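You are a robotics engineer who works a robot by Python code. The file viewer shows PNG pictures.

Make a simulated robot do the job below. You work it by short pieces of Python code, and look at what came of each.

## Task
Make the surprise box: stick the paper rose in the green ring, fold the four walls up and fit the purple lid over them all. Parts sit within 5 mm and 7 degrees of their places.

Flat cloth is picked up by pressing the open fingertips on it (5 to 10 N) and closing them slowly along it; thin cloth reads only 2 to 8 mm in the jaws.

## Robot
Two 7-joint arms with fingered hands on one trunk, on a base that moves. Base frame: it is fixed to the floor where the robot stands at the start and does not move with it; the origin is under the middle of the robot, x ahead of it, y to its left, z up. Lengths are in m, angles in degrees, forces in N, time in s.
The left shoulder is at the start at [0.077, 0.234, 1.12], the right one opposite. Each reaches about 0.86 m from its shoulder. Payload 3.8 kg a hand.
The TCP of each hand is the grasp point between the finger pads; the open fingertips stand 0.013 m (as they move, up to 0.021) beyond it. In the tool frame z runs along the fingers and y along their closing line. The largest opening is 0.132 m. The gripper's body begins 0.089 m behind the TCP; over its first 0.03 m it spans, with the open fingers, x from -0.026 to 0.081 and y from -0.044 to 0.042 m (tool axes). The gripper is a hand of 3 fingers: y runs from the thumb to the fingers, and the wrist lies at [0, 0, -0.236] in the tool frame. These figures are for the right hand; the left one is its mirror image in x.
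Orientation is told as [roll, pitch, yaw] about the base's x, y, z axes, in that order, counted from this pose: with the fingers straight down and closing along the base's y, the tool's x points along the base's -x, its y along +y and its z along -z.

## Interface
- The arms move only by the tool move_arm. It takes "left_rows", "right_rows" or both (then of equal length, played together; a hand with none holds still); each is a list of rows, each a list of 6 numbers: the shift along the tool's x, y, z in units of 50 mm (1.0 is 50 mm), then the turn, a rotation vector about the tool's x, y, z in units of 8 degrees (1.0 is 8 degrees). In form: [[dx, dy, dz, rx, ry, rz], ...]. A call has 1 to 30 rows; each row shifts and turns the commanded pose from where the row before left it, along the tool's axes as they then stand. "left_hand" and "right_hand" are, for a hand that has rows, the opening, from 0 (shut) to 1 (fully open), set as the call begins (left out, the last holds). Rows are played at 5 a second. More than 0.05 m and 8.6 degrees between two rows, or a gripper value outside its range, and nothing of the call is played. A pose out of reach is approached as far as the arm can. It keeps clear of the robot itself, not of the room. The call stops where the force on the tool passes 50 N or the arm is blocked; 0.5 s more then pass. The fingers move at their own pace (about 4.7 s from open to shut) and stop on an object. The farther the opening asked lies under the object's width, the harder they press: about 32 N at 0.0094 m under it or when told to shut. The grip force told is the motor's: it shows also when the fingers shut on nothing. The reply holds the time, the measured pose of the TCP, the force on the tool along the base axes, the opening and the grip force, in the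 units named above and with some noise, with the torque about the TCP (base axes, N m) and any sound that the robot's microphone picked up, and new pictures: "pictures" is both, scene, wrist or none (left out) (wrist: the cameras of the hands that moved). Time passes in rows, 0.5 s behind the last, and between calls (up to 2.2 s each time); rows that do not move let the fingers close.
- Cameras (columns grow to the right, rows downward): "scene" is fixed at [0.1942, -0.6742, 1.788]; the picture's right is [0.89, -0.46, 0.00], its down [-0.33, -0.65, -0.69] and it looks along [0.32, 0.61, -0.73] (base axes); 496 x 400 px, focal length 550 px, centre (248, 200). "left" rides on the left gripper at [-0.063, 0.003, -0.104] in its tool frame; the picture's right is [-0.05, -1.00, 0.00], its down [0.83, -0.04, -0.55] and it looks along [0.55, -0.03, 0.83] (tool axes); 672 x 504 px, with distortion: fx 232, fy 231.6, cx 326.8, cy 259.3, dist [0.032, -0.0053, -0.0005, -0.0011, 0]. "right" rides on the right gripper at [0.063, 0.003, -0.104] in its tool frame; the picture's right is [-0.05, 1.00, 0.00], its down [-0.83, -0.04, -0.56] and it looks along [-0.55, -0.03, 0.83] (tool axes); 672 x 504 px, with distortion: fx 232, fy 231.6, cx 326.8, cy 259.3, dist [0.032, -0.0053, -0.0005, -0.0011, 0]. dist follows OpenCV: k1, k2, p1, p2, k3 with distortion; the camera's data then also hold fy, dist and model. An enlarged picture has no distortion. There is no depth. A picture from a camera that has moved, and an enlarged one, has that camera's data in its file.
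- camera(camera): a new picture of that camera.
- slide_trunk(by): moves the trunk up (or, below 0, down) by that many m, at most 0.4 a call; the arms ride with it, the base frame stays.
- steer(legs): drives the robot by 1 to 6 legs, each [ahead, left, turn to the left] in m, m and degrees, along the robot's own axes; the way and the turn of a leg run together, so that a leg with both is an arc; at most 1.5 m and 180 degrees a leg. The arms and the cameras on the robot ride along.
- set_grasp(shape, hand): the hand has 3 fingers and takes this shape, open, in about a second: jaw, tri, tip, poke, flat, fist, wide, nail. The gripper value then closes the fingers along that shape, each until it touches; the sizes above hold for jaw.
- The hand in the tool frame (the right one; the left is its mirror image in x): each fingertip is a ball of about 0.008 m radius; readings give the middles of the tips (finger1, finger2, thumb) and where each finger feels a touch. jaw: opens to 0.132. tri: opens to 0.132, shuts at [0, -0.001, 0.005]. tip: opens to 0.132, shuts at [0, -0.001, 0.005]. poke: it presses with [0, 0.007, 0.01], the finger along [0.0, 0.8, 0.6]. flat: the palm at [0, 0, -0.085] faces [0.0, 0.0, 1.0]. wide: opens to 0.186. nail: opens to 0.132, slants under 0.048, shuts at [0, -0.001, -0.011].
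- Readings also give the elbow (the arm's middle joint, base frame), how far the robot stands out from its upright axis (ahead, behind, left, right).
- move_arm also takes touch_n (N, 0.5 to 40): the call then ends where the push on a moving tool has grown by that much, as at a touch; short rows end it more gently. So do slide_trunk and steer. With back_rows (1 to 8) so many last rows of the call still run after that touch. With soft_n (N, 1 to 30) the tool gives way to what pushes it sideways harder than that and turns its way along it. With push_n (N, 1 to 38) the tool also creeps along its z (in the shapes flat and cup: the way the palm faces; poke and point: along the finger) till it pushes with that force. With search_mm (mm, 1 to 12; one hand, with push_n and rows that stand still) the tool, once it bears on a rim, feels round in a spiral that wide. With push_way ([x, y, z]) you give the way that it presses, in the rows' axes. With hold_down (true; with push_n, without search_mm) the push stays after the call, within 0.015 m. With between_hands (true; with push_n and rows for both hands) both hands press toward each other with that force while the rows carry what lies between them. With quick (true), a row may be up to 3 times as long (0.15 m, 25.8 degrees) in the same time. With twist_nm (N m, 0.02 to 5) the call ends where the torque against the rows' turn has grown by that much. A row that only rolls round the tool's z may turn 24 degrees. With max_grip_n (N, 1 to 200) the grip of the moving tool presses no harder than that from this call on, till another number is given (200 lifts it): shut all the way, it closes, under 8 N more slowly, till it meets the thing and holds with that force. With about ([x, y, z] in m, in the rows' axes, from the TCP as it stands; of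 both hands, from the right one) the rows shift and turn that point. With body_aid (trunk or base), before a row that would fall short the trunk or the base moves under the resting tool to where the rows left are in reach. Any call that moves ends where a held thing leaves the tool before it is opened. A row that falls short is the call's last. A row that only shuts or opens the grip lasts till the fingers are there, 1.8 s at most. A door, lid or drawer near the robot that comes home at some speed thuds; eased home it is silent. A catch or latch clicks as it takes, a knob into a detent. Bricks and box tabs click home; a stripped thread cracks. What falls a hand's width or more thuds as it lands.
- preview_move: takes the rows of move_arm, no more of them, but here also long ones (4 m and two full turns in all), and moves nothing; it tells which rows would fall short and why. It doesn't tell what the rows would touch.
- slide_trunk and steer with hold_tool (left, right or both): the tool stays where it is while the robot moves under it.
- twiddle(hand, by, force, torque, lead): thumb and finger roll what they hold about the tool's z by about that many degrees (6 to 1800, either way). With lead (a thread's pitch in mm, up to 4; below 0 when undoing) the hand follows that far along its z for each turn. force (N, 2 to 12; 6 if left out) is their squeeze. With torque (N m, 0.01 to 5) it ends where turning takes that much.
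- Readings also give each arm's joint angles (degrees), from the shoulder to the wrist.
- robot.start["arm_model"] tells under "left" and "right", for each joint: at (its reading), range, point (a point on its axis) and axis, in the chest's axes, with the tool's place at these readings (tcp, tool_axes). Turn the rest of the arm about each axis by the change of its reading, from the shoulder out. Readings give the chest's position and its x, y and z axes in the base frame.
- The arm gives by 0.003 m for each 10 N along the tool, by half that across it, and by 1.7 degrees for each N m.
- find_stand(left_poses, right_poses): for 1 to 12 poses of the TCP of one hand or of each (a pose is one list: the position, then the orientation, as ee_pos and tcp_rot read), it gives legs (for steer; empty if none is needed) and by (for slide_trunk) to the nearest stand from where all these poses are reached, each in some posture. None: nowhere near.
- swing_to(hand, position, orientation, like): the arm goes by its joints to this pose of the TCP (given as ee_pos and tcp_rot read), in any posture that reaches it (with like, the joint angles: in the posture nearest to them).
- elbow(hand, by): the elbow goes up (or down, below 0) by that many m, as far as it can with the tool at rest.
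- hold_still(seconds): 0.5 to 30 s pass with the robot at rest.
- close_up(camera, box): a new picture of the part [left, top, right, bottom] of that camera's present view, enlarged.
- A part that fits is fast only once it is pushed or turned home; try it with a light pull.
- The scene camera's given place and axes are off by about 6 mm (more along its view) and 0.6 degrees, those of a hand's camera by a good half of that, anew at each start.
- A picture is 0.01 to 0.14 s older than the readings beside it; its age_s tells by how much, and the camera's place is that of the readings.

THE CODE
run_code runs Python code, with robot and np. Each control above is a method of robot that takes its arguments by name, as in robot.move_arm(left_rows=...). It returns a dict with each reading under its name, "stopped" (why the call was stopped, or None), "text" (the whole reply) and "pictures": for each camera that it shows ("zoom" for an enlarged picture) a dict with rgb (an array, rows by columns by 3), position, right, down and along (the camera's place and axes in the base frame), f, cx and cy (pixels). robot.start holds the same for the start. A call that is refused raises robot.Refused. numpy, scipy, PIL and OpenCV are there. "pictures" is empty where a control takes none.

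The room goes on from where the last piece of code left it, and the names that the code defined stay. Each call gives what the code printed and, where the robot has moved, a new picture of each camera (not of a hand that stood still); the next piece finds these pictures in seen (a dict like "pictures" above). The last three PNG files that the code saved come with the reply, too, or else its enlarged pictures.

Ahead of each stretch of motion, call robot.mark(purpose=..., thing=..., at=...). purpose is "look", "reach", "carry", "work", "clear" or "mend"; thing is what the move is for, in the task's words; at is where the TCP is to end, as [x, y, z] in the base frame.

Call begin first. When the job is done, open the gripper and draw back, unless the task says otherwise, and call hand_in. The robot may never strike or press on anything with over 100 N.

Request:
begin()

```text
The code runs in /workdir/runs/start0.
t: 0.0
left_ee_pos: [0.4785, 0.1308, 0.9986]
left_tcp_rot: [-0.1, 0.0, 0.0]
left_wrist_force: [-0.1, 0.2, -0.7]
left_moment: [-0.01, -0.01, 0.03]
left_width: 0.132
left_gripper_force: 0.1
left_shape: jaw
left_fingertips: [[-0.0125, 0.0742, 0.0048], [0.0124, 0.0746, 0.0048], [-0.0001, -0.0757, 0.0046]]
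left_joint angles: [121.5, 62.9, -77.7, 103.6, -72.5, 92.1, -22.1]
left_elbow: [0.343, 0.3968, 1.2148]
right_ee_pos: [0.336, -0.1602, 1.0375]
right_tcp_rot: [0.0, 0.1, 0.0]
right_wrist_force: [-0.6, -0.3, 0.6]
right_moment: [0.03, 0.03, -0.01]
right_width: 0.1319
right_gripper_force: 0.0
right_shape: jaw
right_fingertips: [[0.0125, 0.074, 0.005], [-0.012, 0.0737, 0.0051], [-0.0002, -0.0751, 0.0041]]
right_joint angles: [101.2, 64.8, -36.5, 130.6, 116.0, -112.4, 5.0]
right_elbow: [0.3328, -0.4315, 1.1482]
trunk travel left (down, up): [-0.406, 0.075]
robot x, y, heading: [-0.0033, -0.0027, -0.1]
stands out: [0.567, 0.28, 0.46, 0.506]
chest position: [0.0309, 0.0001, 1.1072]
chest axes: [[0.9206, 0.0, -0.3904], [0.0, 1.0, 0.0], [0.3904, 0.0, 0.9206]]
at 0 s; pictures: scene, right, left
```

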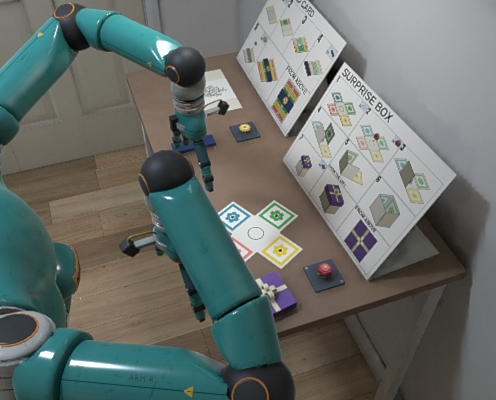

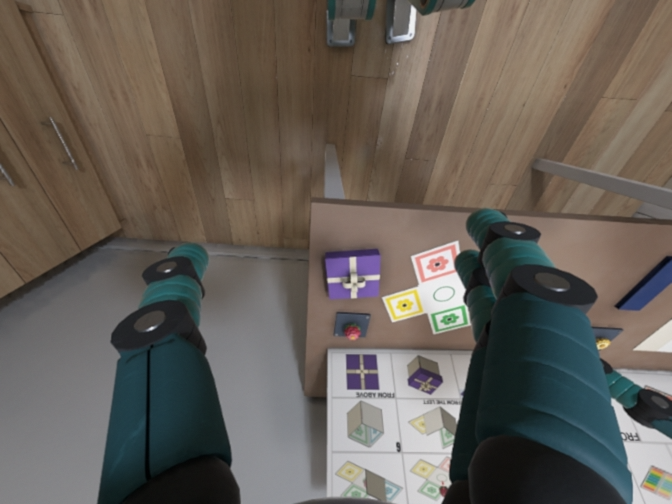

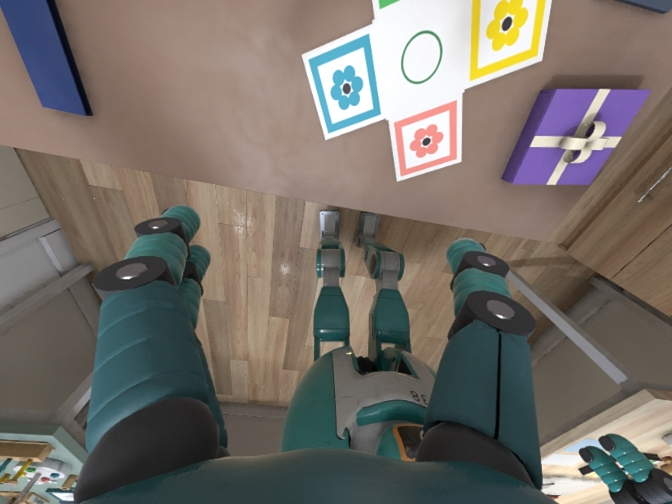

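```python
from PIL import Image
import cv2, json
print(robot.start.keys())
print(robot.start['text'])
print(robot.start['arm_model'])
for k,p in robot.start['pictures'].items():
    print(k,{a:b for a,b in p.items() if a!='rgb'}, p['rgb'].shape)
def save(p,name):
    Image.fromarray(np.asarray(p['rgb'] if isinstance(p,dict) else p).astype(np.uint8)).save(name)
z1=robot.close_up(camera='scene',box=[275,55,465,285]); print(z1['text'])
save(z1['pictures']['zoom'],'z1.png')
z2=robot.close_up(camera='scene',box=[205,185,355,325]); save(z2['pictures']['zoom'],'z2.png')
print({a:b for a,b in z2['pictures']['zoom'].items() if a!='rgb'},z2['pictures']['zoom']['rgb'].shape)
```

```text
dict_keys(['stopped', 'text', 't', 'left_ee_pos', 'left_tcp_rot', 'left_wrist_force', 'left_moment', 'left_width', 'left_gripper_force', 'left_shape', 'left_fingertips', 'left_joint angles', 'left_elbow', 'right_ee_pos', 'right_tcp_rot', 'right_wrist_force', 'right_moment', 'right_width', 'right_gripper_force', 'right_shape', 'right_fingertips', 'right_joint angles', 'right_elbow', 'trunk travel left (down, up)', 'robot x, y, heading', 'stands out', 'chest position', 'chest axes', 'pictures', 'arm_model'])
t: 0.0
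left_ee_pos: [0.4785, 0.1308, 0.9986]
left_tcp_rot: [-0.1, 0.0, 0.0]
left_wrist_force: [-0.1, 0.2, -0.7]
left_moment: [-0.01, -0.01, 0.03]
left_width: 0.132
left_gripper_force: 0.1
left_shape: jaw
left_fingertips: [[-0.0125, 0.0742, 0.0048], [0.0124, 0.0746, 0.0048], [-0.0001, -0.0757, 0.0046]]
left_joint angles: [121.5, 62.9, -77.7, 103.6, -72.5, 92.1, -22.1]
left_elbow: [0.343, 0.3968, 1.2148]
right_ee_pos: [0.336, -0.1602, 1.0375]
right_tcp_rot: [0.0, 0.1, 0.0]
right_wrist_force: [-0.6, -0.3, 0.6]
right_moment: [0.03, 0.03, -0.01]
right_width: 0.1319
right_gripper_force: 0.0
right_shape: jaw
right_fingertips: [[0.0125, 0.074, 0.005], [-0.012, 0.0737, 0.0051], [-0.0002, -0.0751, 0.0041]]
right_joint angles: [101.2, 64.8, -36.5, 130.6, 116.0, -112.4, 5.0]
right_elbow: [0.3328, -0.4315, 1.1482]
trunk travel left (down, up): [-0.406, 0.075]
robot x, y, heading: [-0.0033, -0.0027, -0.1]
stands out: [0.567, 0.28, 0.46, 0.506]
chest position: [0.0309, 0.0001, 1.1072]
chest axes: [[0.9206, 0.0, -0.3904], [0.0, 1.0, 0.0], [0.3904, 0.0, 0.9206]]
{'left': {'at': [121.52, 62.93, -77.74, 103.57, -72.52, 92.07, -22.1], 'range': [[-66.0, 170.0], [-23.0, 147.0], [-147.0, 147.0], [2.0, 144.0], [-164.0, 164.0], [-115.0, 115.0], [-172.0, 172.0]], 'point': [[0.02, 0.1739, 0.0], [0.0374, 0.2337, 0.0297], [0.0949, 0.2895, 0.0839], [0.2436, 0.3955, 0.2198], [0.2957, 0.3183, 0.2553], [0.363, 0.131, 0.2918], [0.3845, 0.131, 0.2412]], 'axis': [[0.0, -0.9553, -0.2955], [-0.5227, -0.2519, 0.8144], [-0.5949, -0.5765, -0.5602], [0.6405, 0.0811, -0.7637], [-0.3326, 0.9256, -0.1806], [0.8526, 0.3769, 0.3618], [-0.3907, 0.0001, 0.9205]], 'slides': [False, False, False, False, False, False, False], 'tcp': [0.4553, 0.131, 0.0743], 'tool_axes': [[-0.9205, -0.0008, -0.3907], [-0.0007, 1.0, -0.0004], [0.3907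, -0.0001, -0.9205]]}, 'right': {'at': [101.25, 64.78, -36.46, 130.64, 115.96, -112.44, 5.01], 'range': [[-66.0, 170.0], [-23.0, 147.0], [-147.0, 147.0], [2.0, 144.0], [-164.0, 164.0], [-115.0, 115.0], [-172.0, 172.0]], 'point': [[0.02, -0.1739, 0.0], [0.04, -0.2357, 0.0233], [0.104, -0.3002, 0.0565], [0.2614, -0.4316, 0.1554], [0.2602, -0.3465, 0.2074], [0.215, -0.1602, 0.2721], [0.2365, -0.1602, 0.2215]], 'axis': [[0.0, -0.9553, 0.2955], [0.1951, -0.2898, -0.937], [0.6615, -0.6665, 0.3439], [-0.6983, -0.3802, 0.6065], [-0.2233, 0.9207, 0.32], [0.9171, 0.0872, 0.3889], [0.3904, 0.0001, -0.9206]], 'slides': [False, False, False, False, False, False, False], 'tcp': [0.3073, -0.1602, 0.0545], 'tool_axes': [[-0.9206, 0.0, -0.3904], [0.0, 1.0, 0.0001], [0.3904, 0.0001, -0.9206]]}}
scene {'position': array([ 0.1942, -0.6742,  1.788 ]), 'right': array([ 0.8889, -0.458 ,  0.    ]), 'down': array([-0.3325, -0.6453, -0.6878]), 'along': array([ 0.315 ,  0.6114, -0.7259]), 'f': 549.5, 'cx': 248.0, 'cy': 200.0, 'age_s': 0.067} (400, 496, 3)
right {'position': array([ 0.2717, -0.1563,  1.1412]), 'right': array([4.930e-02, 9.987e-01, 1.000e-04]), 'down': array([ 0.8309, -0.0411,  0.5549]), 'along': array([ 0.5542, -0.0273, -0.8319]), 'f': 232.0, 'cx': 326.8, 'cy': 259.3, 'fy': 231.6, 'dist': array([ 0.032 , -0.0053, -0.0005, -0.0011,  0.    ]), 'model': 'radial', 'age_s': 0.089} (504, 672, 3)
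left {'position': array([0.5422, 0.1334, 1.1014]), 'right': array([ 0.0531, -0.9986,  0.0012]), 'down': array([-0.831 , -0.0435,  0.5545]), 'along': array([-0.5536, -0.0304, -0.8322]), 'f': 232.0, 'cx': 326.8, 'cy': 259.3, 'fy': 231.6, 'dist': array([ 0.032 , -0.0053, -0.0005, -0.0011,  0.    ]), 'model': 'radial', 'age_s': 0.087} (504, 672, 3)
1.74 times; it has an f, cx and cy of its own
{'position': array([ 0.1942, -0.6742,  1.788 ]), 'right': array([ 0.8889, -0.458 ,  0.    ]), 'down': array([-0.3325, -0.6453, -0.6878]), 'along': array([ 0.315 ,  0.6114, -0.7259]), 'f': 1570.0, 'cx': 156.6, 'cy': 42.9, 'age_s': 0.067} (400, 496, 3)
at 0 s; pictures: z1.png, z2.png
```

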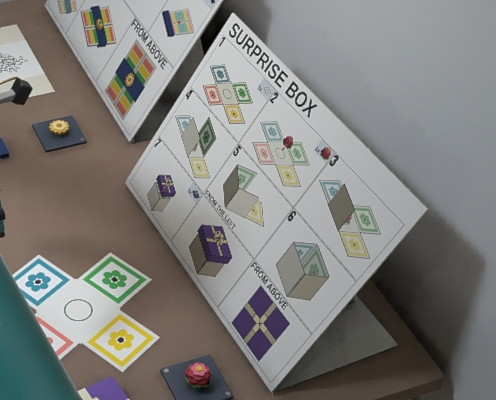

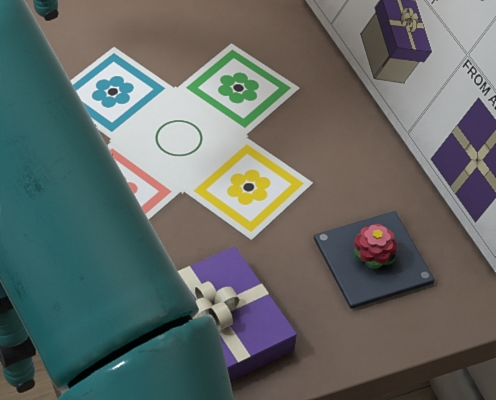

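```python
def zoom(cam,box,name=None):
    z=robot.close_up(camera=cam,box=box)['pictures']['zoom']
    if name: save(z,name)
    return z
# mosaic of board
def mosaic(cam,x0,y0,nx,ny,w,h):
    rows=[]
    for j in range(ny):
        rows.append(np.hstack([zoom(cam,[x0+i*w,y0+j*h,x0+(i+1)*w,y0+(j+1)*h])['rgb'] for i in range(nx)]))
    return np.vstack(rows)
M=mosaic('scene',275,55,2,3,93,75)
print(M.shape)
save(M,'board.png')
s=496/93
src=np.float32([[(344-275)*s,(62-55)*s],[(457-275)*s,(174-55)*s],[(368-275)*s,(280-55)*s],[(282-275)*s,(160-55)*s]])
dst=np.float32([[0,0],[1200,0],[1200,1200],[0,1200]])
save(cv2.warpPerspective(M,cv2.getPerspectiveTransform(src,dst),(1200,1200),flags=cv2.INTER_CUBIC),'boardw.png')
```

```text
(1200, 992, 3)
at 0 s; pictures: board.png, boardw.png
```

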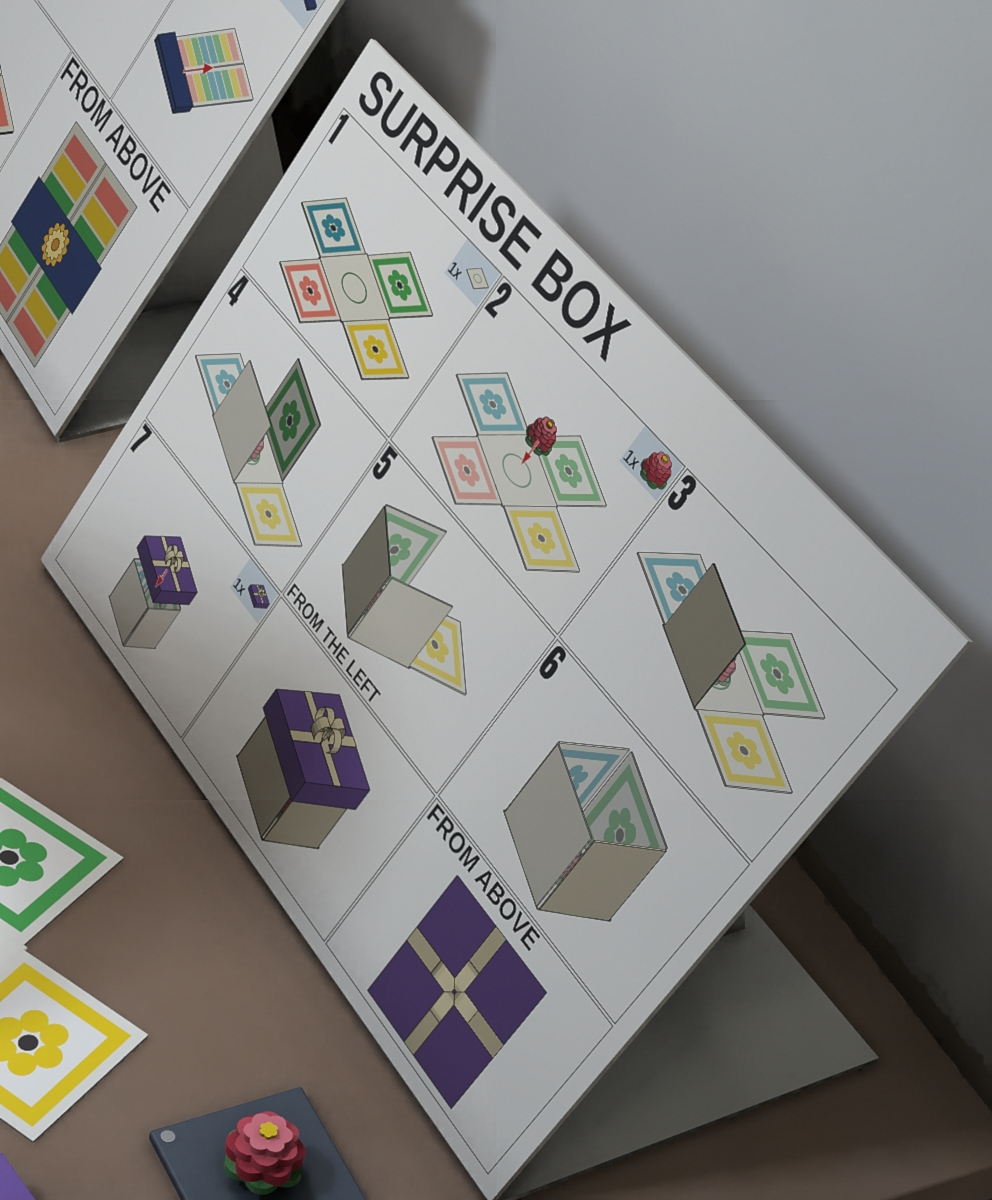

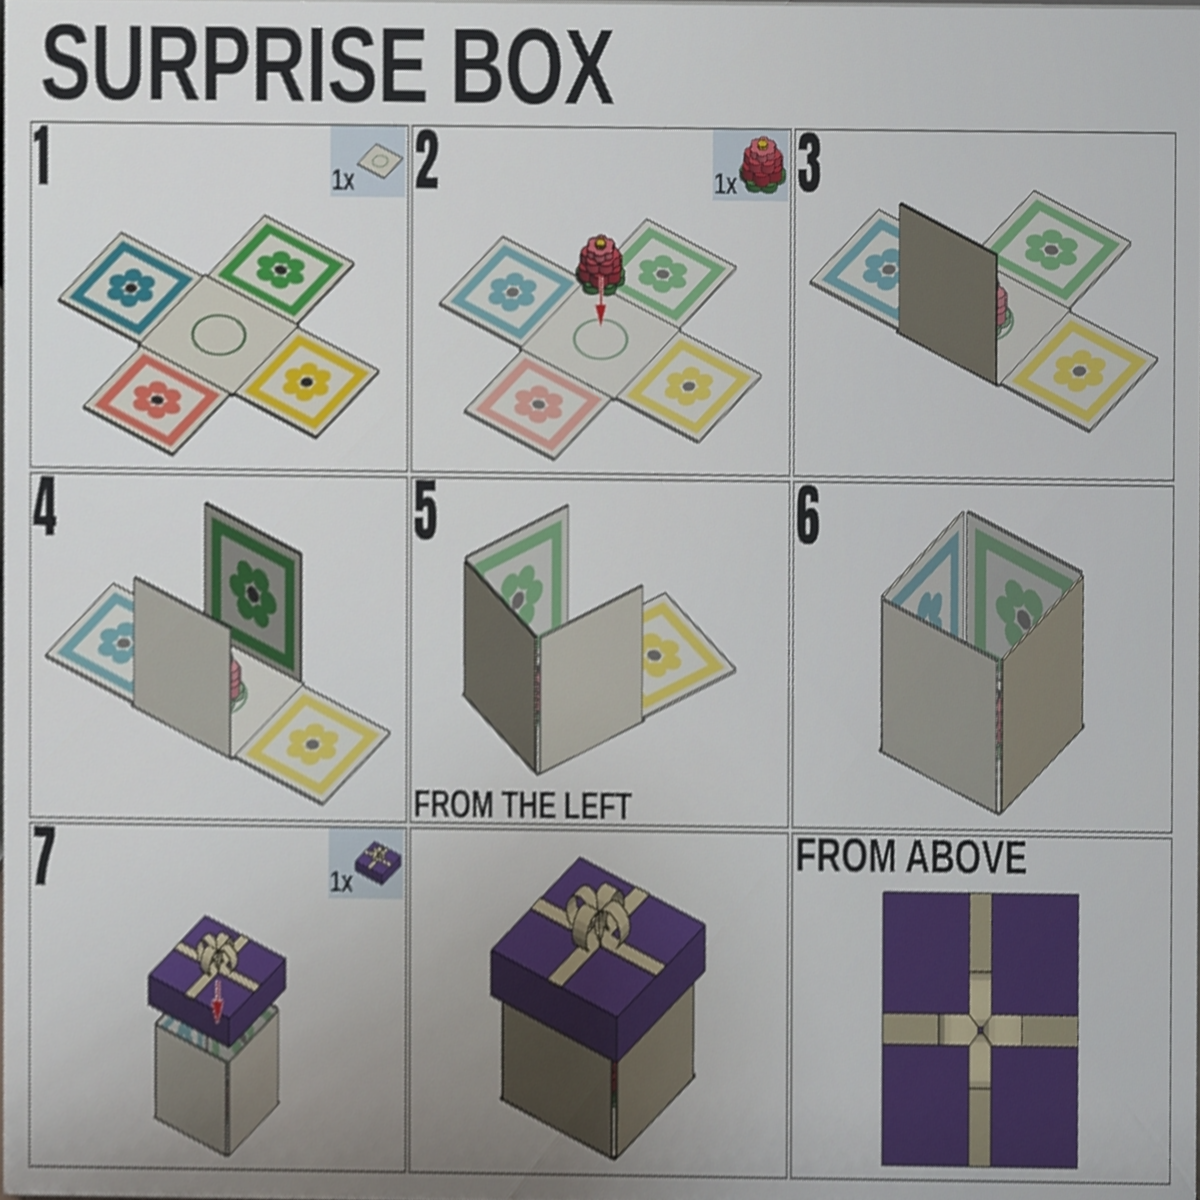

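```python
zs=zoom('scene',[215,190,305,270],'a.png')
zl=zoom('left',[290,0,560,200],'b.png')
zr=zoom('right',[310,230,480,350],'c.png')
for z in (zs,zl,zr): print({a:b for a,b in z.items() if a!='rgb'},z['rgb'].shape)
```

```text
{'position': array([ 0.1942, -0.6742,  1.788 ]), 'right': array([ 0.8889, -0.458 ,  0.    ]), 'down': array([-0.3325, -0.6453, -0.6878]), 'along': array([ 0.315 ,  0.6114, -0.7259]), 'f': 2747.5, 'cx': 188.0, 'cy': 50.0, 'age_s': 0.067} (400, 496, 3)
{'position': array([0.5422, 0.1334, 1.1014]), 'right': array([ 0.0531, -0.9986,  0.0012]), 'down': array([-0.831 , -0.0435,  0.5545]), 'along': array([-0.5536, -0.0304, -0.8322]), 'f': 590.0, 'cx': 93.0, 'cy': 643.8, 'age_s': 0.087} (506, 672, 3)
{'position': array([ 0.2717, -0.1563,  1.1412]), 'right': array([4.930e-02, 9.987e-01, 1.000e-04]), 'down': array([ 0.8309, -0.0411,  0.5549]), 'along': array([ 0.5542, -0.0273, -0.8319]), 'f': 926.6, 'cx': 66.8, 'cy': 130.6, 'age_s': 0.089} (506, 672, 3)
at 0 s; pictures: a.png, b.png, c.png
```

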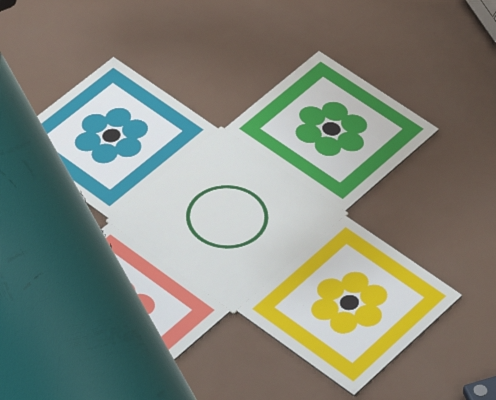

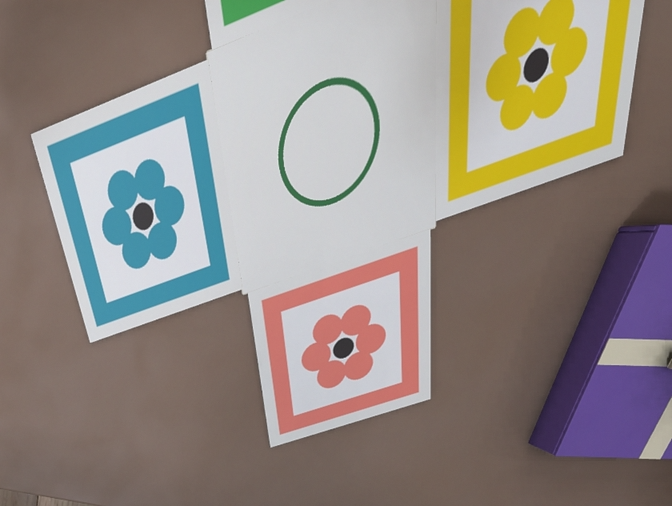

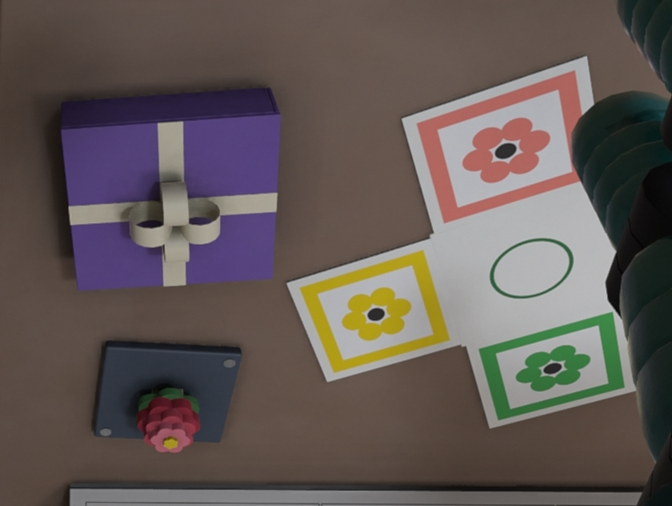

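```python
np.set_printoptions(precision=4,suppress=True,linewidth=160)
def ray(p,u,v):
    if 'dist' in p and p['dist'] is not None:
        K=np.array([[p['f'],0,p['cx']],[0,p.get('fy',p['f']),p['cy']],[0,0,1.]])
        x,y=cv2.undistortPoints(np.array([[[u,v]]],float),K,np.array(p['dist'],float)).ravel()
    else:
        x=(u-p['cx'])/p['f']; y=(v-p['cy'])/p['f']
    d=np.array(p['along'])+x*np.array(p['right'])+y*np.array(p['down'])
    return np.array(p['position']),d/np.linalg.norm(d)
def onz(p,u,v,z):
    o,d=ray(p,u,v); return o+d*(z-o[2])/d[2]
def tri(*obs):
    A=np.zeros((3,3));b=np.zeros(3);R=[]
    for p,u,v in obs:
        o,d=ray(p,u,v);M=np.eye(3)-np.outer(d,d);A+=M;b+=M@o;R.append((o,M))
    X=np.linalg.solve(A,b)
    return X,np.array([np.linalg.norm(M@(X-o)) for o,M in R])
def proj(p,X):
    d=np.array(X)-np.array(p['position'])
    x=d@p['right']/(d@p['along']);y=d@p['down']/(d@p['along'])
    if 'dist' in p and p['dist'] is not None:
        k1,k2,p1,p2,k3=p['dist'];r2=x*x+y*y;f=1+k1*r2+k2*r2*r2+k3*r2**3
        x,y=x*f+2*p1*x*y+p2*(r2+2*x*x),y*f+p1*(r2+2*y*y)+2*p2*x*y
    return np.array([p['cx']+p['f']*x,p['cy']+p.get('fy',p['f'])*y])
pts={'ring':[(zs,227,216.5),(zl,329,142),(zr,531.5,268)],
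'yc':[(zs,349,302),(zl,536,65),(zr,376,314)],
'bc':[(zs,111.5,135),(zl,143,216)],
'gc':[(zs,331,129),(zr,552,369)],
'rc':[(zl,343,348),(zr,505.5,151)],
'y_near':[(zs,356,394),(zl,623,155),(zr,287,283)],
'y_far':[(zs,462,295),(zr,328,381)],
'r_right':[(zl,430,399),(zr,402,118)],
'r_left':[(zl,271,447),(zr,587,56)],
'b_far':[(zs,114,57),(zl,31,134)],
'g_right':[(zs,438,129),(zr,491,428)],
'c_ry':[(zs,233,313),(zl,435,227),(zr,430,235)],
'c_yg':[(zs,349,214),(zr,462,347)],
'c_gb':[(zs,221,126),(zl,207,53)],
'c_br':[(zs,105,221),(zl,243,294)],
}
P={}
for k,o in pts.items():
    P[k],e=tri(*o);print(k,P[k],e)
zs2=zoom('scene',[250,262,320,322],'a.png')
zs3=zoom('scene',[295,250,355,300],'b.png')
zl2=zoom('left',[490,70,660,200],'c.png')
```

```text
ring [0.5822 0.0469 0.8117] [0.0034 0.0015 0.0029]
yc [ 0.6081 -0.0222  0.8111] [0.0032 0.0023 0.002 ]
bc [0.5567 0.1132 0.815 ] [0.0022 0.0022]
gc [0.6591 0.0791 0.8037] [0.0018 0.0018]
rc [0.5117 0.0216 0.8122] [0.001 0.001]
y_near [ 0.5858 -0.0675  0.8105] [0.0034 0.0024 0.002 ]
y_far [ 0.6627 -0.0372  0.8037] [0.0014 0.0014]
r_right [ 0.4928 -0.0252  0.8112] [0.0008 0.0008]
r_left [0.4667 0.0443 0.8117] [0.0018 0.0018]
b_far [0.5791 0.1569 0.8167] [0.0026 0.0026]
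g_right [0.7051 0.0562 0.8036] [0.0023 0.0023]
c_ry [ 0.5591 -0.0037  0.8109] [0.003  0.0016 0.002 ]
c_yg [0.6411 0.0294 0.8026] [0.0017 0.0017]
c_gb [0.6051 0.0953 0.8134] [0.003 0.003]
c_br [0.5319 0.0685 0.8129] [0.0016 0.0016]
at 0 s; pictures: a.png, b.png, c.png
```

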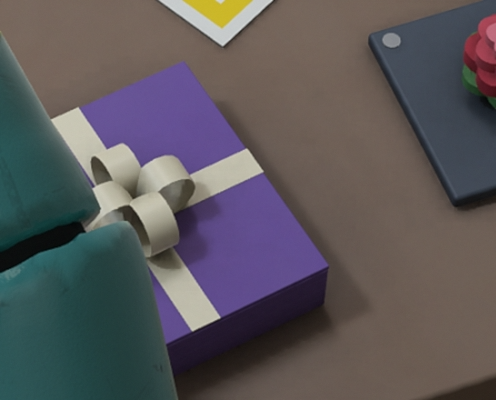

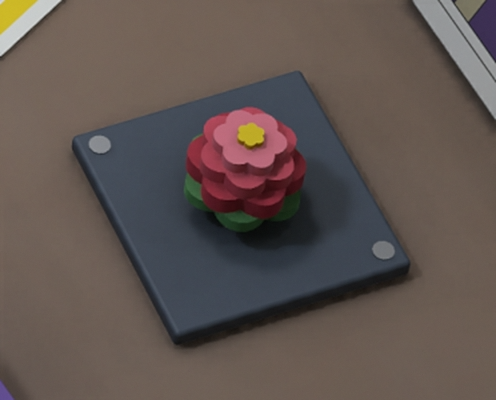

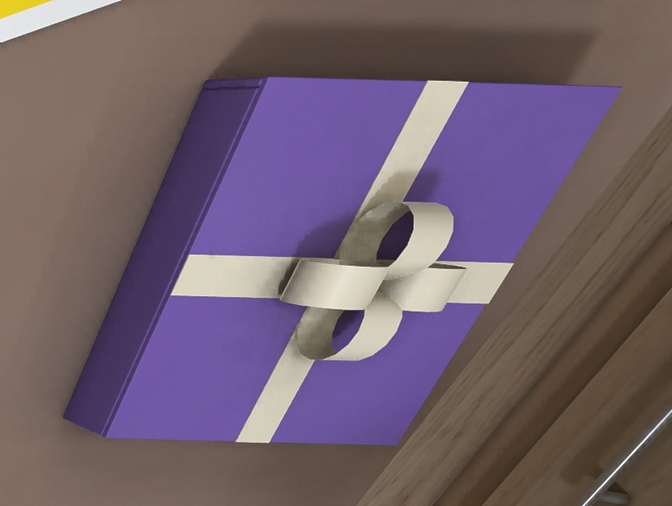

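```python
za=zoom('left',[295,10,395,85],'a.png')
zb=zoom('left',[315,85,415,160],'b.png')
M=mosaic('scene',240,195,1,2,66,40);
zc=zoom('scene',[255,230,305,272]); save(cv2.resize(zc['rgb'],None,fx=2,fy=2,interpolation=cv2.INTER_CUBIC),'c.png')
```

```text
at 0 s; pictures: a.png, b.png, c.png
```

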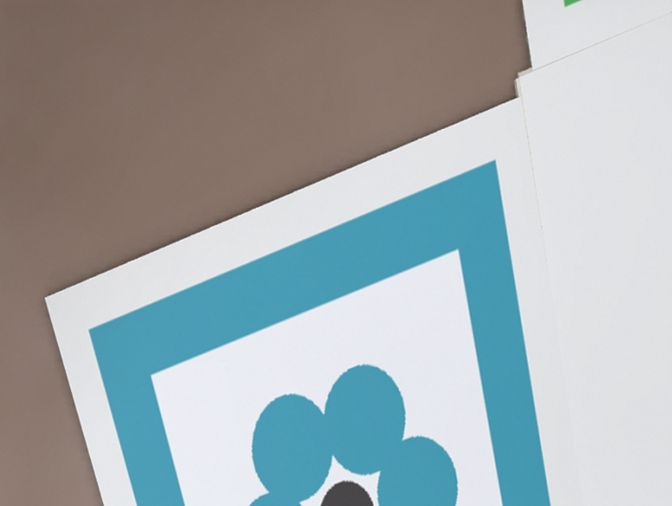

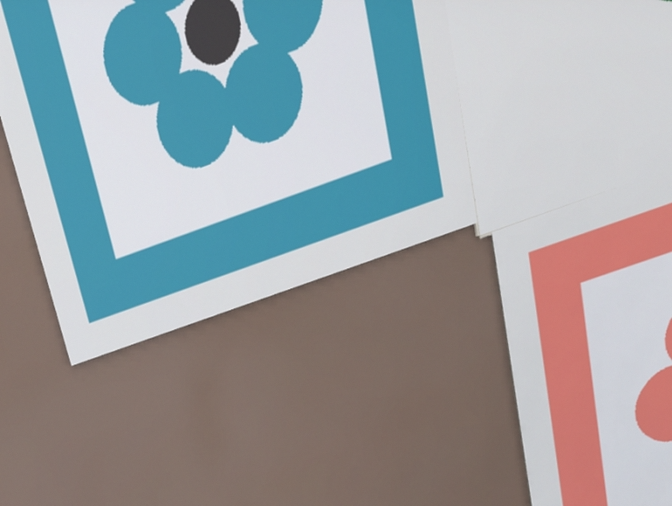

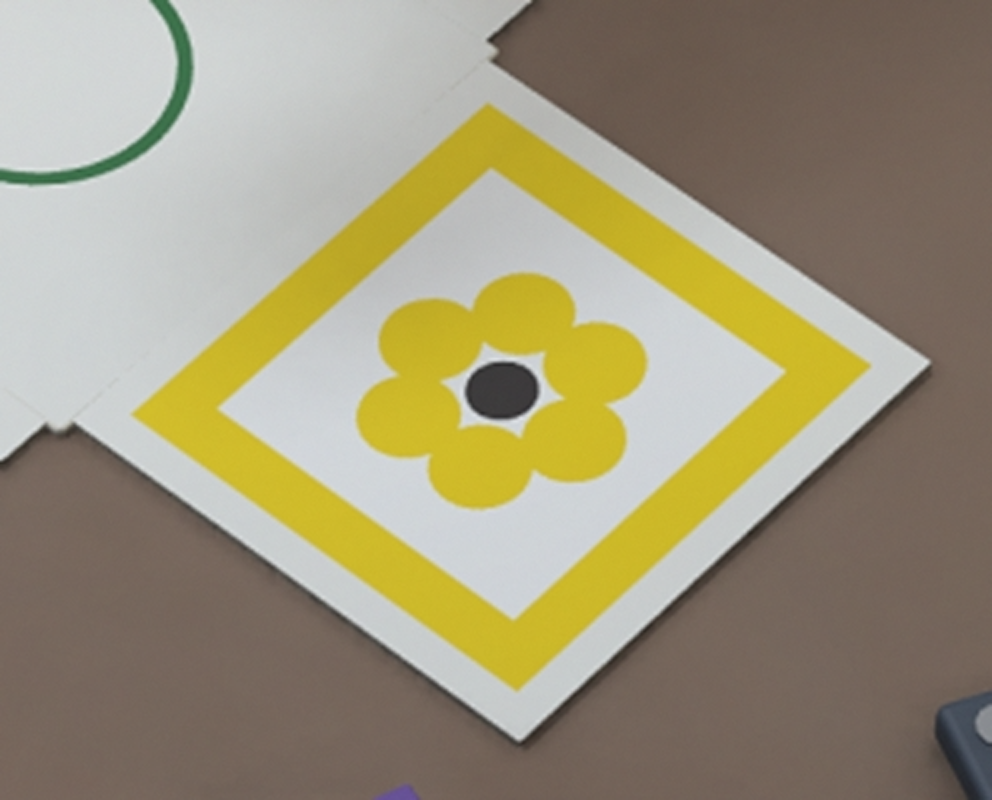

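```python
from scipy.optimize import least_squares
from scipy.spatial.transform import Rotation as Rot
from scipy.ndimage import map_coordinates, gaussian_filter
CAL={'scene':np.zeros(6),'left':np.zeros(6),'right':np.zeros(6)}
def cal(p,c=None):
    c=CAL[p['cam']] if c is None else c
    R=np.array([p['right'],p['down'],p['along']]).T
    U,_,Vt=np.linalg.svd(R);R=U@Vt
    q=dict(p);q['position']=np.array(p['position'])+R@c[:3]
    R2=R@Rot.from_rotvec(c[3:]).as_matrix()
    q['right'],q['down'],q['along']=R2.T
    return q
def zoom(cam,box,name=None):
    z=dict(robot.close_up(camera=cam,box=[int(round(b)) for b in box])['pictures']['zoom']);z['cam']=cam
    if name: save(z,name)
    return z
for z in (zs,zs2,zs3,zc): z['cam']='scene'
for z in (zl,zl2,za,zb): z['cam']='left'
zr['cam']='right'
zr2=zoom('right',[315,243,392,303],'a.png')
zr3=zoom('right',[320,300,387,350],'b.png')
def Rz(a): return Rot.from_euler('z',a,degrees=True).as_matrix()
def model(m):
    x,y,z,yaw,a,w,L=m[:7]
    c=a+L/2;e=a+L
    loc={'ring':(0,0),'yc':(0,-c),'bc':(0,c),'gc':(c,0),'rc':(-c,0),'y_near':(-w,-e),'y_far':(w,-e),'r_right':(-e,-w),'r_left':(-e,w),'b_far':(w,e),'b_near':(-w,e),'g_right':(e,-w),'g_left':(e,w),'c_ry':(-a,-a),'c_yg':(a,-a),'c_gb':(a,a),'c_br':(-a,a)}
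    R=Rz(yaw)
    return {k:np.array([x,y,z])+R@np.array([*v,0]) for k,v in loc.items()}
pts['b_near']=[(zl,90,342),(zb,71,365)];pts['g_left']=[(zs,319,51)]
pts['b_far'].append((za,45,297)); pts['c_gb'].append((za,517,73)); pts['c_br'].append((zb,477,239))
def res(v):
    m=model(v);C={'scene':v[7:13],'left':v[13:19],'right':v[19:25]};r=[]
    for k,o in pts.items():
        for p,u,w in o: r+=list((proj(cal(p,C[p['cam']]),m[k])-[u+.5,w+.5])/0.8)
    for k,s in (('scene',1),('left',.55),('right',.55)):
        r+=list(C[k][:3]/(np.array([.004,.004,.007])*s))+list(C[k][3:]/(np.radians(.4)*s))
    return np.array(r)
v0=np.r_[.582,.047,.811,20.5,.039,.037,.07,np.zeros(18)]
S=least_squares(res,v0,x_scale=np.r_[[.001]*3,1,[.001]*21]);print(S.x[:7],S.x[7:].reshape(3,6),np.sqrt(np.mean(S.fun**2)))
print(np.sqrt(np.diag(np.linalg.inv(S.jac.T@S.jac)))[:7])
i=0
for k,o in pts.items():
    for p,u,w in o: print(k,p['cam'],S.fun[i:i+2].round(1));i+=2
```

```text
[ 0.5816  0.046   0.8077 20.6017  0.0399  0.0375  0.0688] [[-0.0006  0.0014  0.0013 -0.0015 -0.003  -0.0068]
 [-0.0011  0.001  -0.0029 -0.0005 -0.0019 -0.0029]
 [-0.0009  0.      0.0035  0.0045 -0.0045  0.0021]] 0.7742390307496622
[0.0021 0.0017 0.0027 0.1434 0.0002 0.0002 0.0004]
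ring scene [0.4 0.2]
ring left [-0.8  3.1]
ring right [-0.   0.9]
yc scene [1.1 0.7]
yc left [ 0.2 -0.2]
yc right [0.2 0.1]
bc scene [-0.4  0.4]
bc left [-1.1 -0.3]
gc scene [ 0.6 -0.5]
gc right [ 1.2 -0.9]
rc left [-0.1  0.1]
rc right [ 0.6 -0.6]
y_near scene [-1.9  0.4]
y_near left [-0.9 -0.1]
y_near right [-0.2 -0.2]
y_far scene [-0.4  0. ]
y_far right [-0.6  0.2]
r_right left [-0.2 -0.5]
r_right right [0.4 0.6]
r_left left [-0.7 -0.1]
r_left right [-0.3  0.2]
b_far scene [-0.9  0.5]
b_far left [-0.8 -0.2]
b_far left [-0.2  0.2]
g_right scene [ 0.2 -0.2]
g_right right [-1.2 -0.3]
c_ry scene [1.2 0.2]
c_ry left [1.5 0.1]
c_ry right [-0.3  0.1]
c_yg scene [-0.3 -1.4]
c_yg right [-0.  -0.1]
c_gb scene [ 0.1 -0.1]
c_gb left [-1.3 -2.8]
c_gb left [0.2 0.7]
c_br scene [ 0.6 -0.6]
c_br left [-0.6  0.9]
c_br left [ 2.1 -0.6]
b_near left [-0.5  0. ]
b_near left [ 0.  -0.5]
g_left scene [-0.3  0.4]
at 0 s; pictures: a.png, b.png
```

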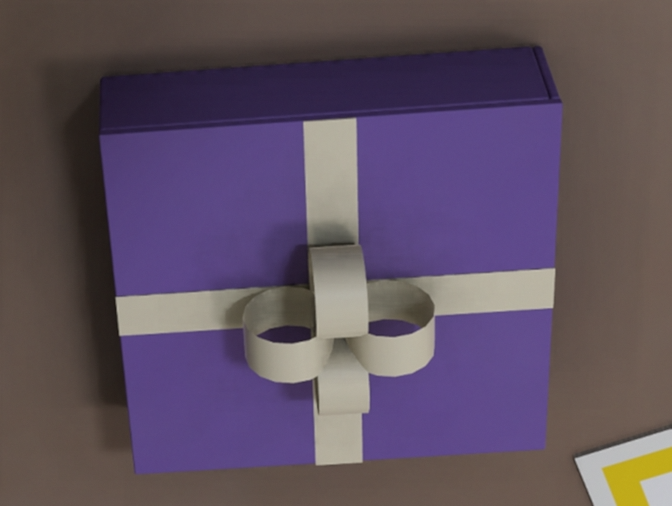

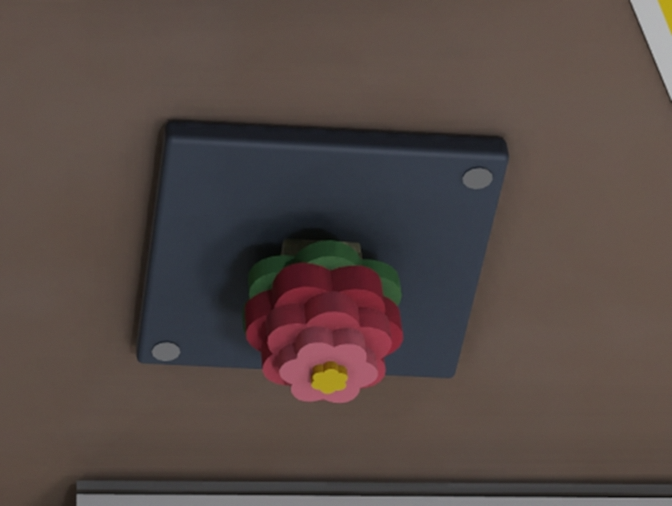

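```python
CAL={'scene':S.x[7:13].copy(),'left':S.x[13:19].copy(),'right':S.x[19:25].copy()}
BOX=S.x[:7].copy()
def T(*obs): return tri(*[(cal(p),u+.5,v+.5) for p,u,v in obs])
lid={'far_left':[(zs2,185,62),(zl2,267,77),(zr2,545,450)],
'far_right':[(zs2,328,267),(zl2,621,86),(zr2,135,473)],
'near_left':[(zl2,106,437),(zr2,561,103)],
'near_right':[(zl2,400,444),(zr2,101,134)],
'bot_far_left':[(zl2,206,81)],
'bot_near_left':[(zl2,63,417),(zr2,541,47)],
'rose_top':[(zs3,251,134),(zr3,329,380)],
'pin1':[(zs3,99.5,144.5),(zr3,477,178)],
'pin2':[(zs3,383.5,250),(zr3,166,351)]}
Q={}
for k,o in lid.items():
    if len(o)>1: Q[k],e=T(*o);print(k,Q[k],e)
for a,b in [('far_left','far_right'),('near_left','near_right'),('far_left','near_left'),('far_right','near_right')]:
    d=Q[a]-Q[b];print(np.linalg.norm(d),np.degrees(np.arctan2(d[1],d[0])))
print(np.mean([Q[k] for k in ('far_left','far_right','near_left','near_right')],0))
# rose widths
for p,a,b,z in [(zs3,(186,160),(306,175),.828),(zr3,(246,325),(403,325),.828),(zr3,(281,245),(361,247),.815),(zr3,(280,372),(378,372),.845),(zr3,(263,365),(385,370),.838)]:
    A=onz(cal(p),*a,z);B=onz(cal(p),*b,z);print(A,B,np.linalg.norm(A-B))
pr=dict(robot.start['pictures']['right'],cam='right');ps=dict(robot.start['pictures']['scene'],cam='scene');pl=dict(robot.start['pictures']['left'],cam='left')
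print('table',[onz(cal(pr),*q,.807) for q in [(312,202),(660,224),(304,396)]])
print('board bottom',[onz(cal(ps),*q,.807) for q in [(368,280),(284,163)]])
print('board top',T((ps,457,174),(pr,326,600)))
print('ring dia',np.linalg.norm(onz(cal(zs),187,216,.808)-onz(cal(zs),268,216,.808)))
```

```text
far_left [ 0.5629 -0.0809  0.8274] [0.0002 0.0003 0.0004]
far_right [ 0.5653 -0.1684  0.8275] [0.0006 0.0004 0.0002]
near_left [ 0.4754 -0.084   0.8275] [0. 0.]
near_right [ 0.478  -0.1713  0.828 ] [0.0006 0.0006]
bot_near_left [ 0.4756 -0.0839  0.8065] [0. 0.]
rose_top [ 0.6574 -0.1271  0.8412] [0.0002 0.0002]
pin1 [ 0.6324 -0.0952  0.8133] [0.0001 0.0001]
pin2 [ 0.6824 -0.159   0.8131] [0.0001 0.0001]
0.08751222431039368 91.5506805302862
0.08735491570381307 91.73006928723069
0.08757367220121022 2.0076940767806386
0.08730070364706698 1.904383241034713
[ 0.5204 -0.1262  0.8276]
[ 0.6439 -0.1184  0.828 ] [ 0.6699 -0.137   0.828 ] 0.03199281375821797
[ 0.6562 -0.1428  0.828 ] [ 0.6578 -0.1113  0.828 ] 0.031579533703498815
[ 0.6479 -0.1348  0.815 ] [ 0.6493 -0.1185  0.815 ] 0.016350707056010588
[ 0.6493 -0.1372  0.845 ] [ 0.6502 -0.1183  0.845 ] 0.01895006882788682
[ 0.656  -0.1401  0.838 ] [ 0.6587 -0.116   0.838 ] 0.02424941565889941
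table [array([ 0.3901, -0.1861,  0.807 ]), array([0.4551, 0.3323, 0.807 ]), array([ 0.9414, -0.2568,  0.807 ])]
board bottom [array([ 0.7375, -0.1781,  0.807 ]), array([0.758 , 0.2264, 0.807 ])]
board top (array([ 0.8514, -0.1998,  1.1114]), array([0.0147, 0.0147]))
ring dia 0.03752742154093292
at 0 s; pictures: none, as the robot has not moved
```

```python
def big(z,name,crop=None,k=3):
    im=z['rgb']
    if crop: im=im[crop[1]:crop[3],crop[0]:crop[2]]
    save(cv2.resize(im,None,fx=k,fy=k,interpolation=cv2.INTER_CUBIC),name)
q1=zoom('right',[403,250,443,295],'a.png')
q2=zoom('left',[362,15,386,33],'b.png')
q3=zoom('left',[452,82,476,100],'c.png')
print(q1['f'],q2['f'],q3['f'])
```

```text
2609.5 3706.2 3706.2
at 0 s; pictures: a.png, b.png, c.png
```

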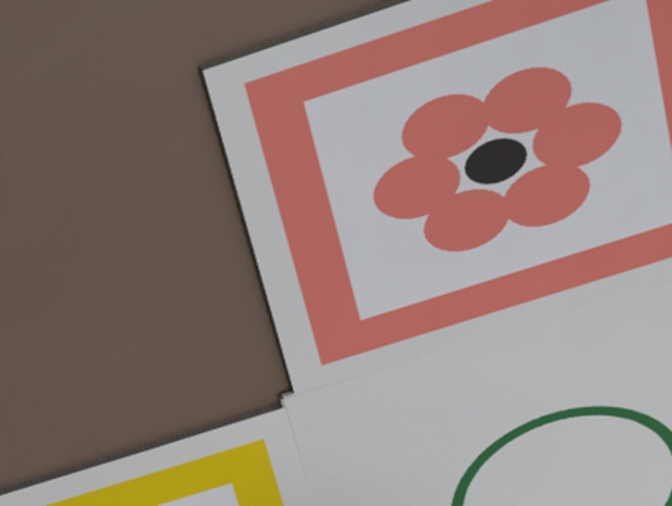

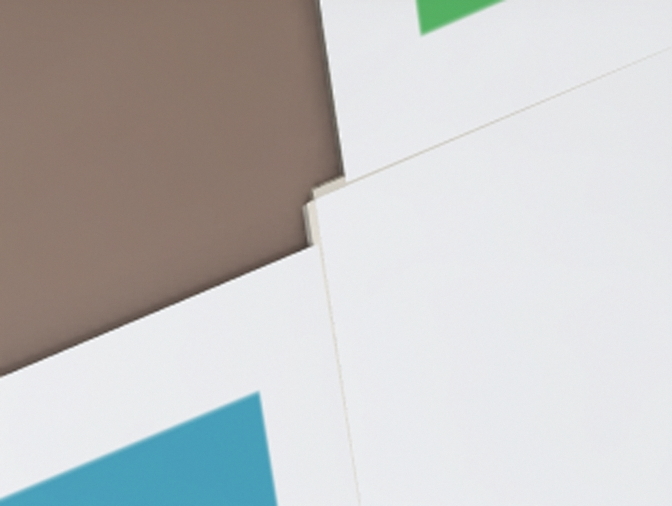

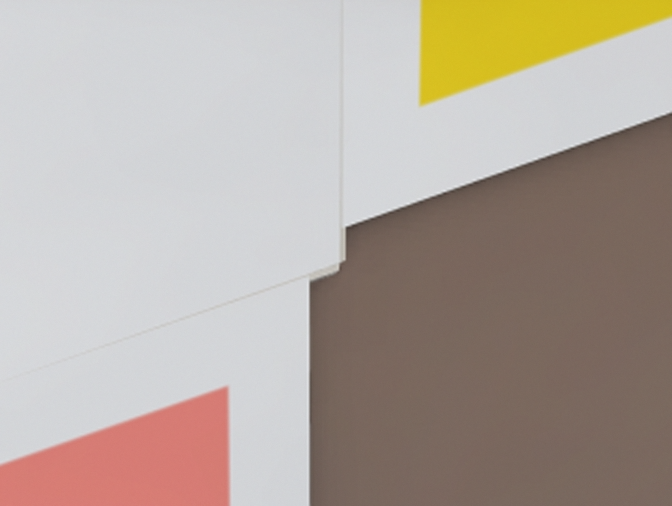

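```python
q1=zoom('scene',[150,85,250,200]); big(q1,'a.png',k=2)
q2=zoom('scene',[190,160,230,195]); q3=zoom('scene',[180,290,220,325]); save(np.hstack([q2['rgb'],q3['rgb']]),'b.png')
q2=zoom('right',[590,340,672,440]); q3=zoom('right',[440,195,560,300]); save(np.hstack([q2['rgb'],q3['rgb']]),'c.png')
```

```text
at 0 s; pictures: a.png, b.png, c.png
```

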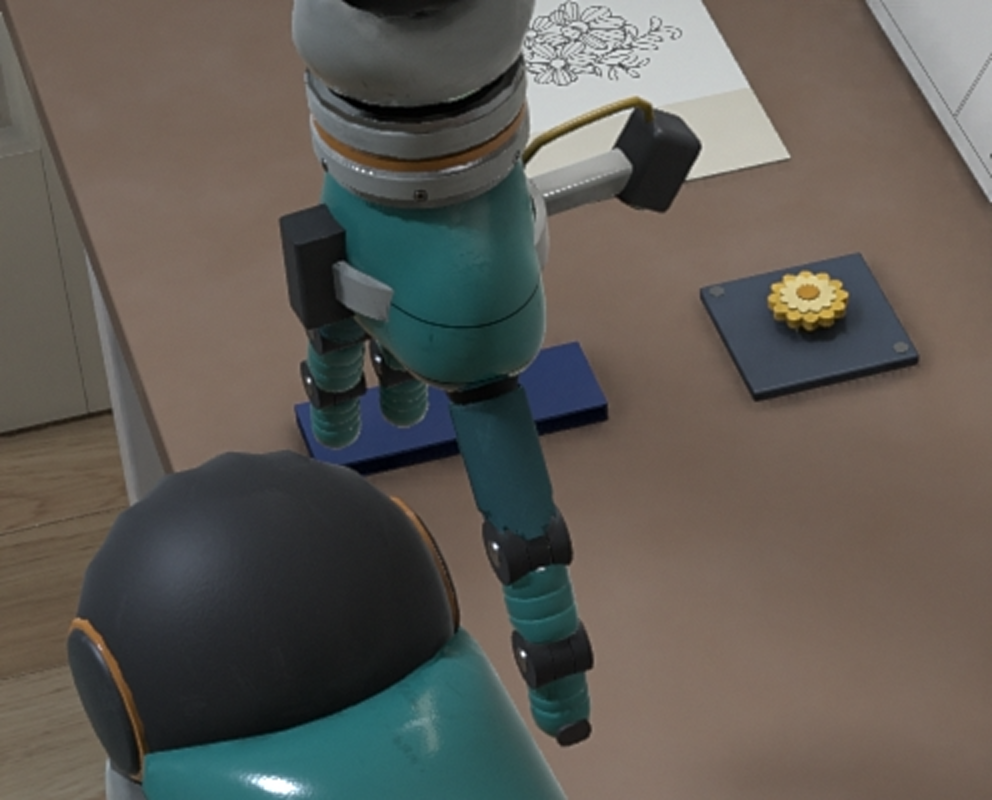

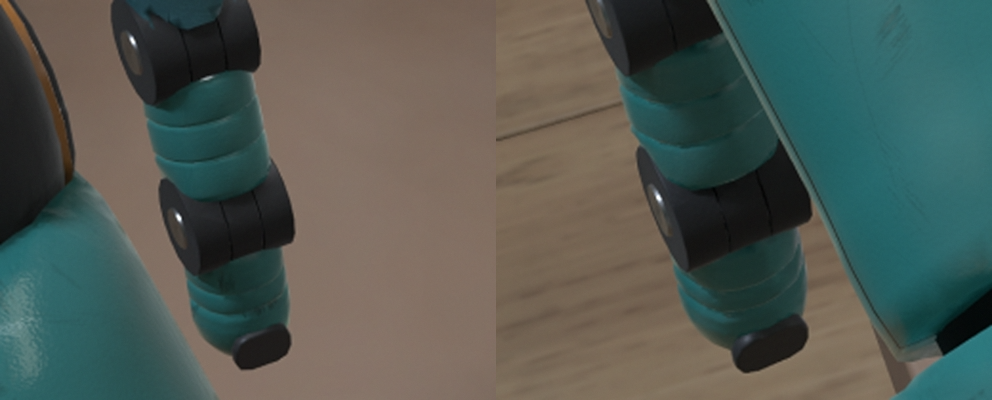

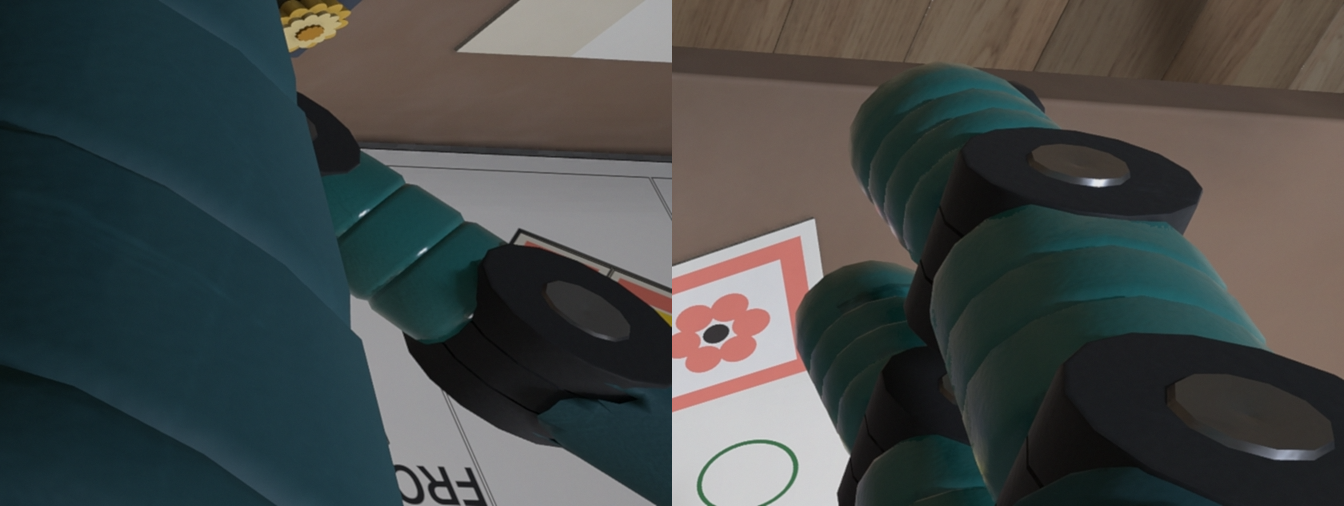

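```python
from scipy.spatial.transform import Slerp
from scipy.interpolate import PchipInterpolator
R0=np.diag([-1.,1,-1])
def RR(rpy): return Rot.from_euler('xyz',rpy,degrees=True).as_matrix()@R0
def RPY(R): return Rot.from_matrix(R@R0).as_euler('xyz',degrees=True)
last=dict(robot.start)
LOG=[]
def upd(r):
    for k,v in r.items(): last[k]=v
    LOG.append({k:v for k,v in r.items() if k!='pictures'})
    return r
def pose(h): return np.array(last[h+'_ee_pos'],float),RR(last[h+'_tcp_rot'])
def torows(p,R,poses):
    rows=[]
    for q,Qm in poses:
        rows.append([*(R.T@(np.array(q)-p)/.05),*(np.degrees(Rot.from_matrix(R.T@Qm).as_rotvec())/8)])
        p,R=np.array(q),Qm
    return [[float(x) for x in r] for r in rows]
def path(p,R,wps,step=.035,rstep=6.5,n=None,ease=True):
    Ps=np.array([p]+[w[0] for w in wps],float);Rs=[R]
    for w in wps: Rs.append(Rs[-1] if w[1] is None else w[1])
    d=[max(np.linalg.norm(Ps[i+1]-Ps[i])/step,np.degrees(Rot.from_matrix(Rs[i].T@Rs[i+1]).magnitude())/rstep,1e-3) for i in range(len(wps))]
    s=np.r_[0,np.cumsum(d)]
    f=PchipInterpolator(s,Ps) ;sl=Slerp(s,Rot.from_matrix(np.array(Rs)))
    if n is None: n=max(1,int(np.ceil(s[-1]*(1.3 if ease else 1))))
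    u=np.arange(1,n+1)/n
    if ease: u=0.45*u+0.55*(3*u**2-2*u**3)
    u=np.clip(u*s[-1],0,s[-1])
    return [(f(x),sl(x).as_matrix()) for x in u]
def rows_to(h,wps,**k):
    p,R=pose(h);return torows(p,R,path(p,R,wps,**k))
def show(r,hs=('left','right')):
    print('t',r.get('t'),'stopped:',r.get('stopped'))
    for l in r['text'].split('\n'):
        if any(l.startswith(x) for x in ('t:','trunk travel','robot x','stands out','chest')): continue
        if (l.startswith('left_') and 'left' not in hs) or (l.startswith('right_') and 'right' not in hs) or '_shape' in l or '_elbow' in l: continue
        print('  ',l)
def go(h,wps,hand=None,step=.035,rstep=6.5,n=None,ease=True,still=0,quiet=False,**k):
    rows=rows_to(h,wps,step=step,rstep=rstep,n=n,ease=ease)+[[0.]*6]*still
    a={h+'_rows':rows}
    if hand is not None: a[h+'_hand']=hand
    r=upd(robot.move_arm(**a,**k))
    if not quiet: show(r,(h,))
    return r
def rel(h,d,n=1,hand=None,still=0,quiet=False,**k):
    p,R=pose(h);v=R.T@np.array(d,float)/n/.05
    a={h+'_rows':[[*map(float,v),0.,0.,0.]]*n+[[0.]*6]*still}
    if hand is not None: a[h+'_hand']=hand
    r=upd(robot.move_arm(**a,**k))
    if not quiet: show(r,(h,))
    return r
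ROSE=np.array([.6574,-.1271])
rows=rows_to('right',[([*ROSE,.89],RR([0,0,-6.9])),([*ROSE,.83],None),([*ROSE,.87],None),([.5816,.046,.86],RR([0,0,20.6])),([.5816,.046,.824],None)])
print(len(rows));print(robot.preview_move(right_rows=rows)['text'])
```

```text
26
every row is in reach
right fingertips at the last pose, as now bent (base frame): [[0.544, 0.111, 0.819], [0.567, 0.119, 0.819], [0.608, -0.024, 0.821]]
at 0 s; pictures: scene
```

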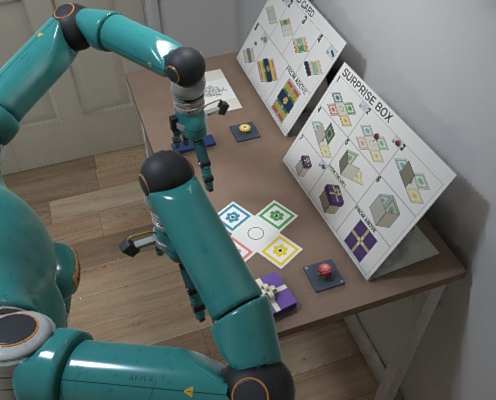

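```python
robot.mark(purpose='reach',thing='paper rose',at=[.6574,-.1271,.830])
r=go('right',[([.60,-.133,.955],RR([0,0,-6])),([*ROSE,.885],RR([0,0,-6.9]))],hand=0.42)
z4=zoom('right',[250,180,400,330],'a.png')
z5=zoom('scene',[205,190,305,275],'b.png')
```

```text
t 3.3 stopped: None
   right_ee_pos: [0.6568, -0.1272, 0.8868]
   right_tcp_rot: [0.1, 0.2, -6.6]
   right_wrist_force: [-0.6, 0.3, -0.5]
   right_moment: [0.0, 0.03, 0.01]
   right_width: 0.0546
   right_gripper_force: 0.0
   right_fingertips: [[0.0124, 0.0346, 0.0056], [-0.0116, 0.0349, 0.0053], [0.0001, -0.0374, 0.0044]]
   right_joint angles: [107.3, 35.6, -69.3, 48.2, 87.0, -92.2, -47.8]
   right joints allow a turn about the tool's z of: [220.0, -120.0]
at 3 s; pictures: scene, right, a.png, b.png
```

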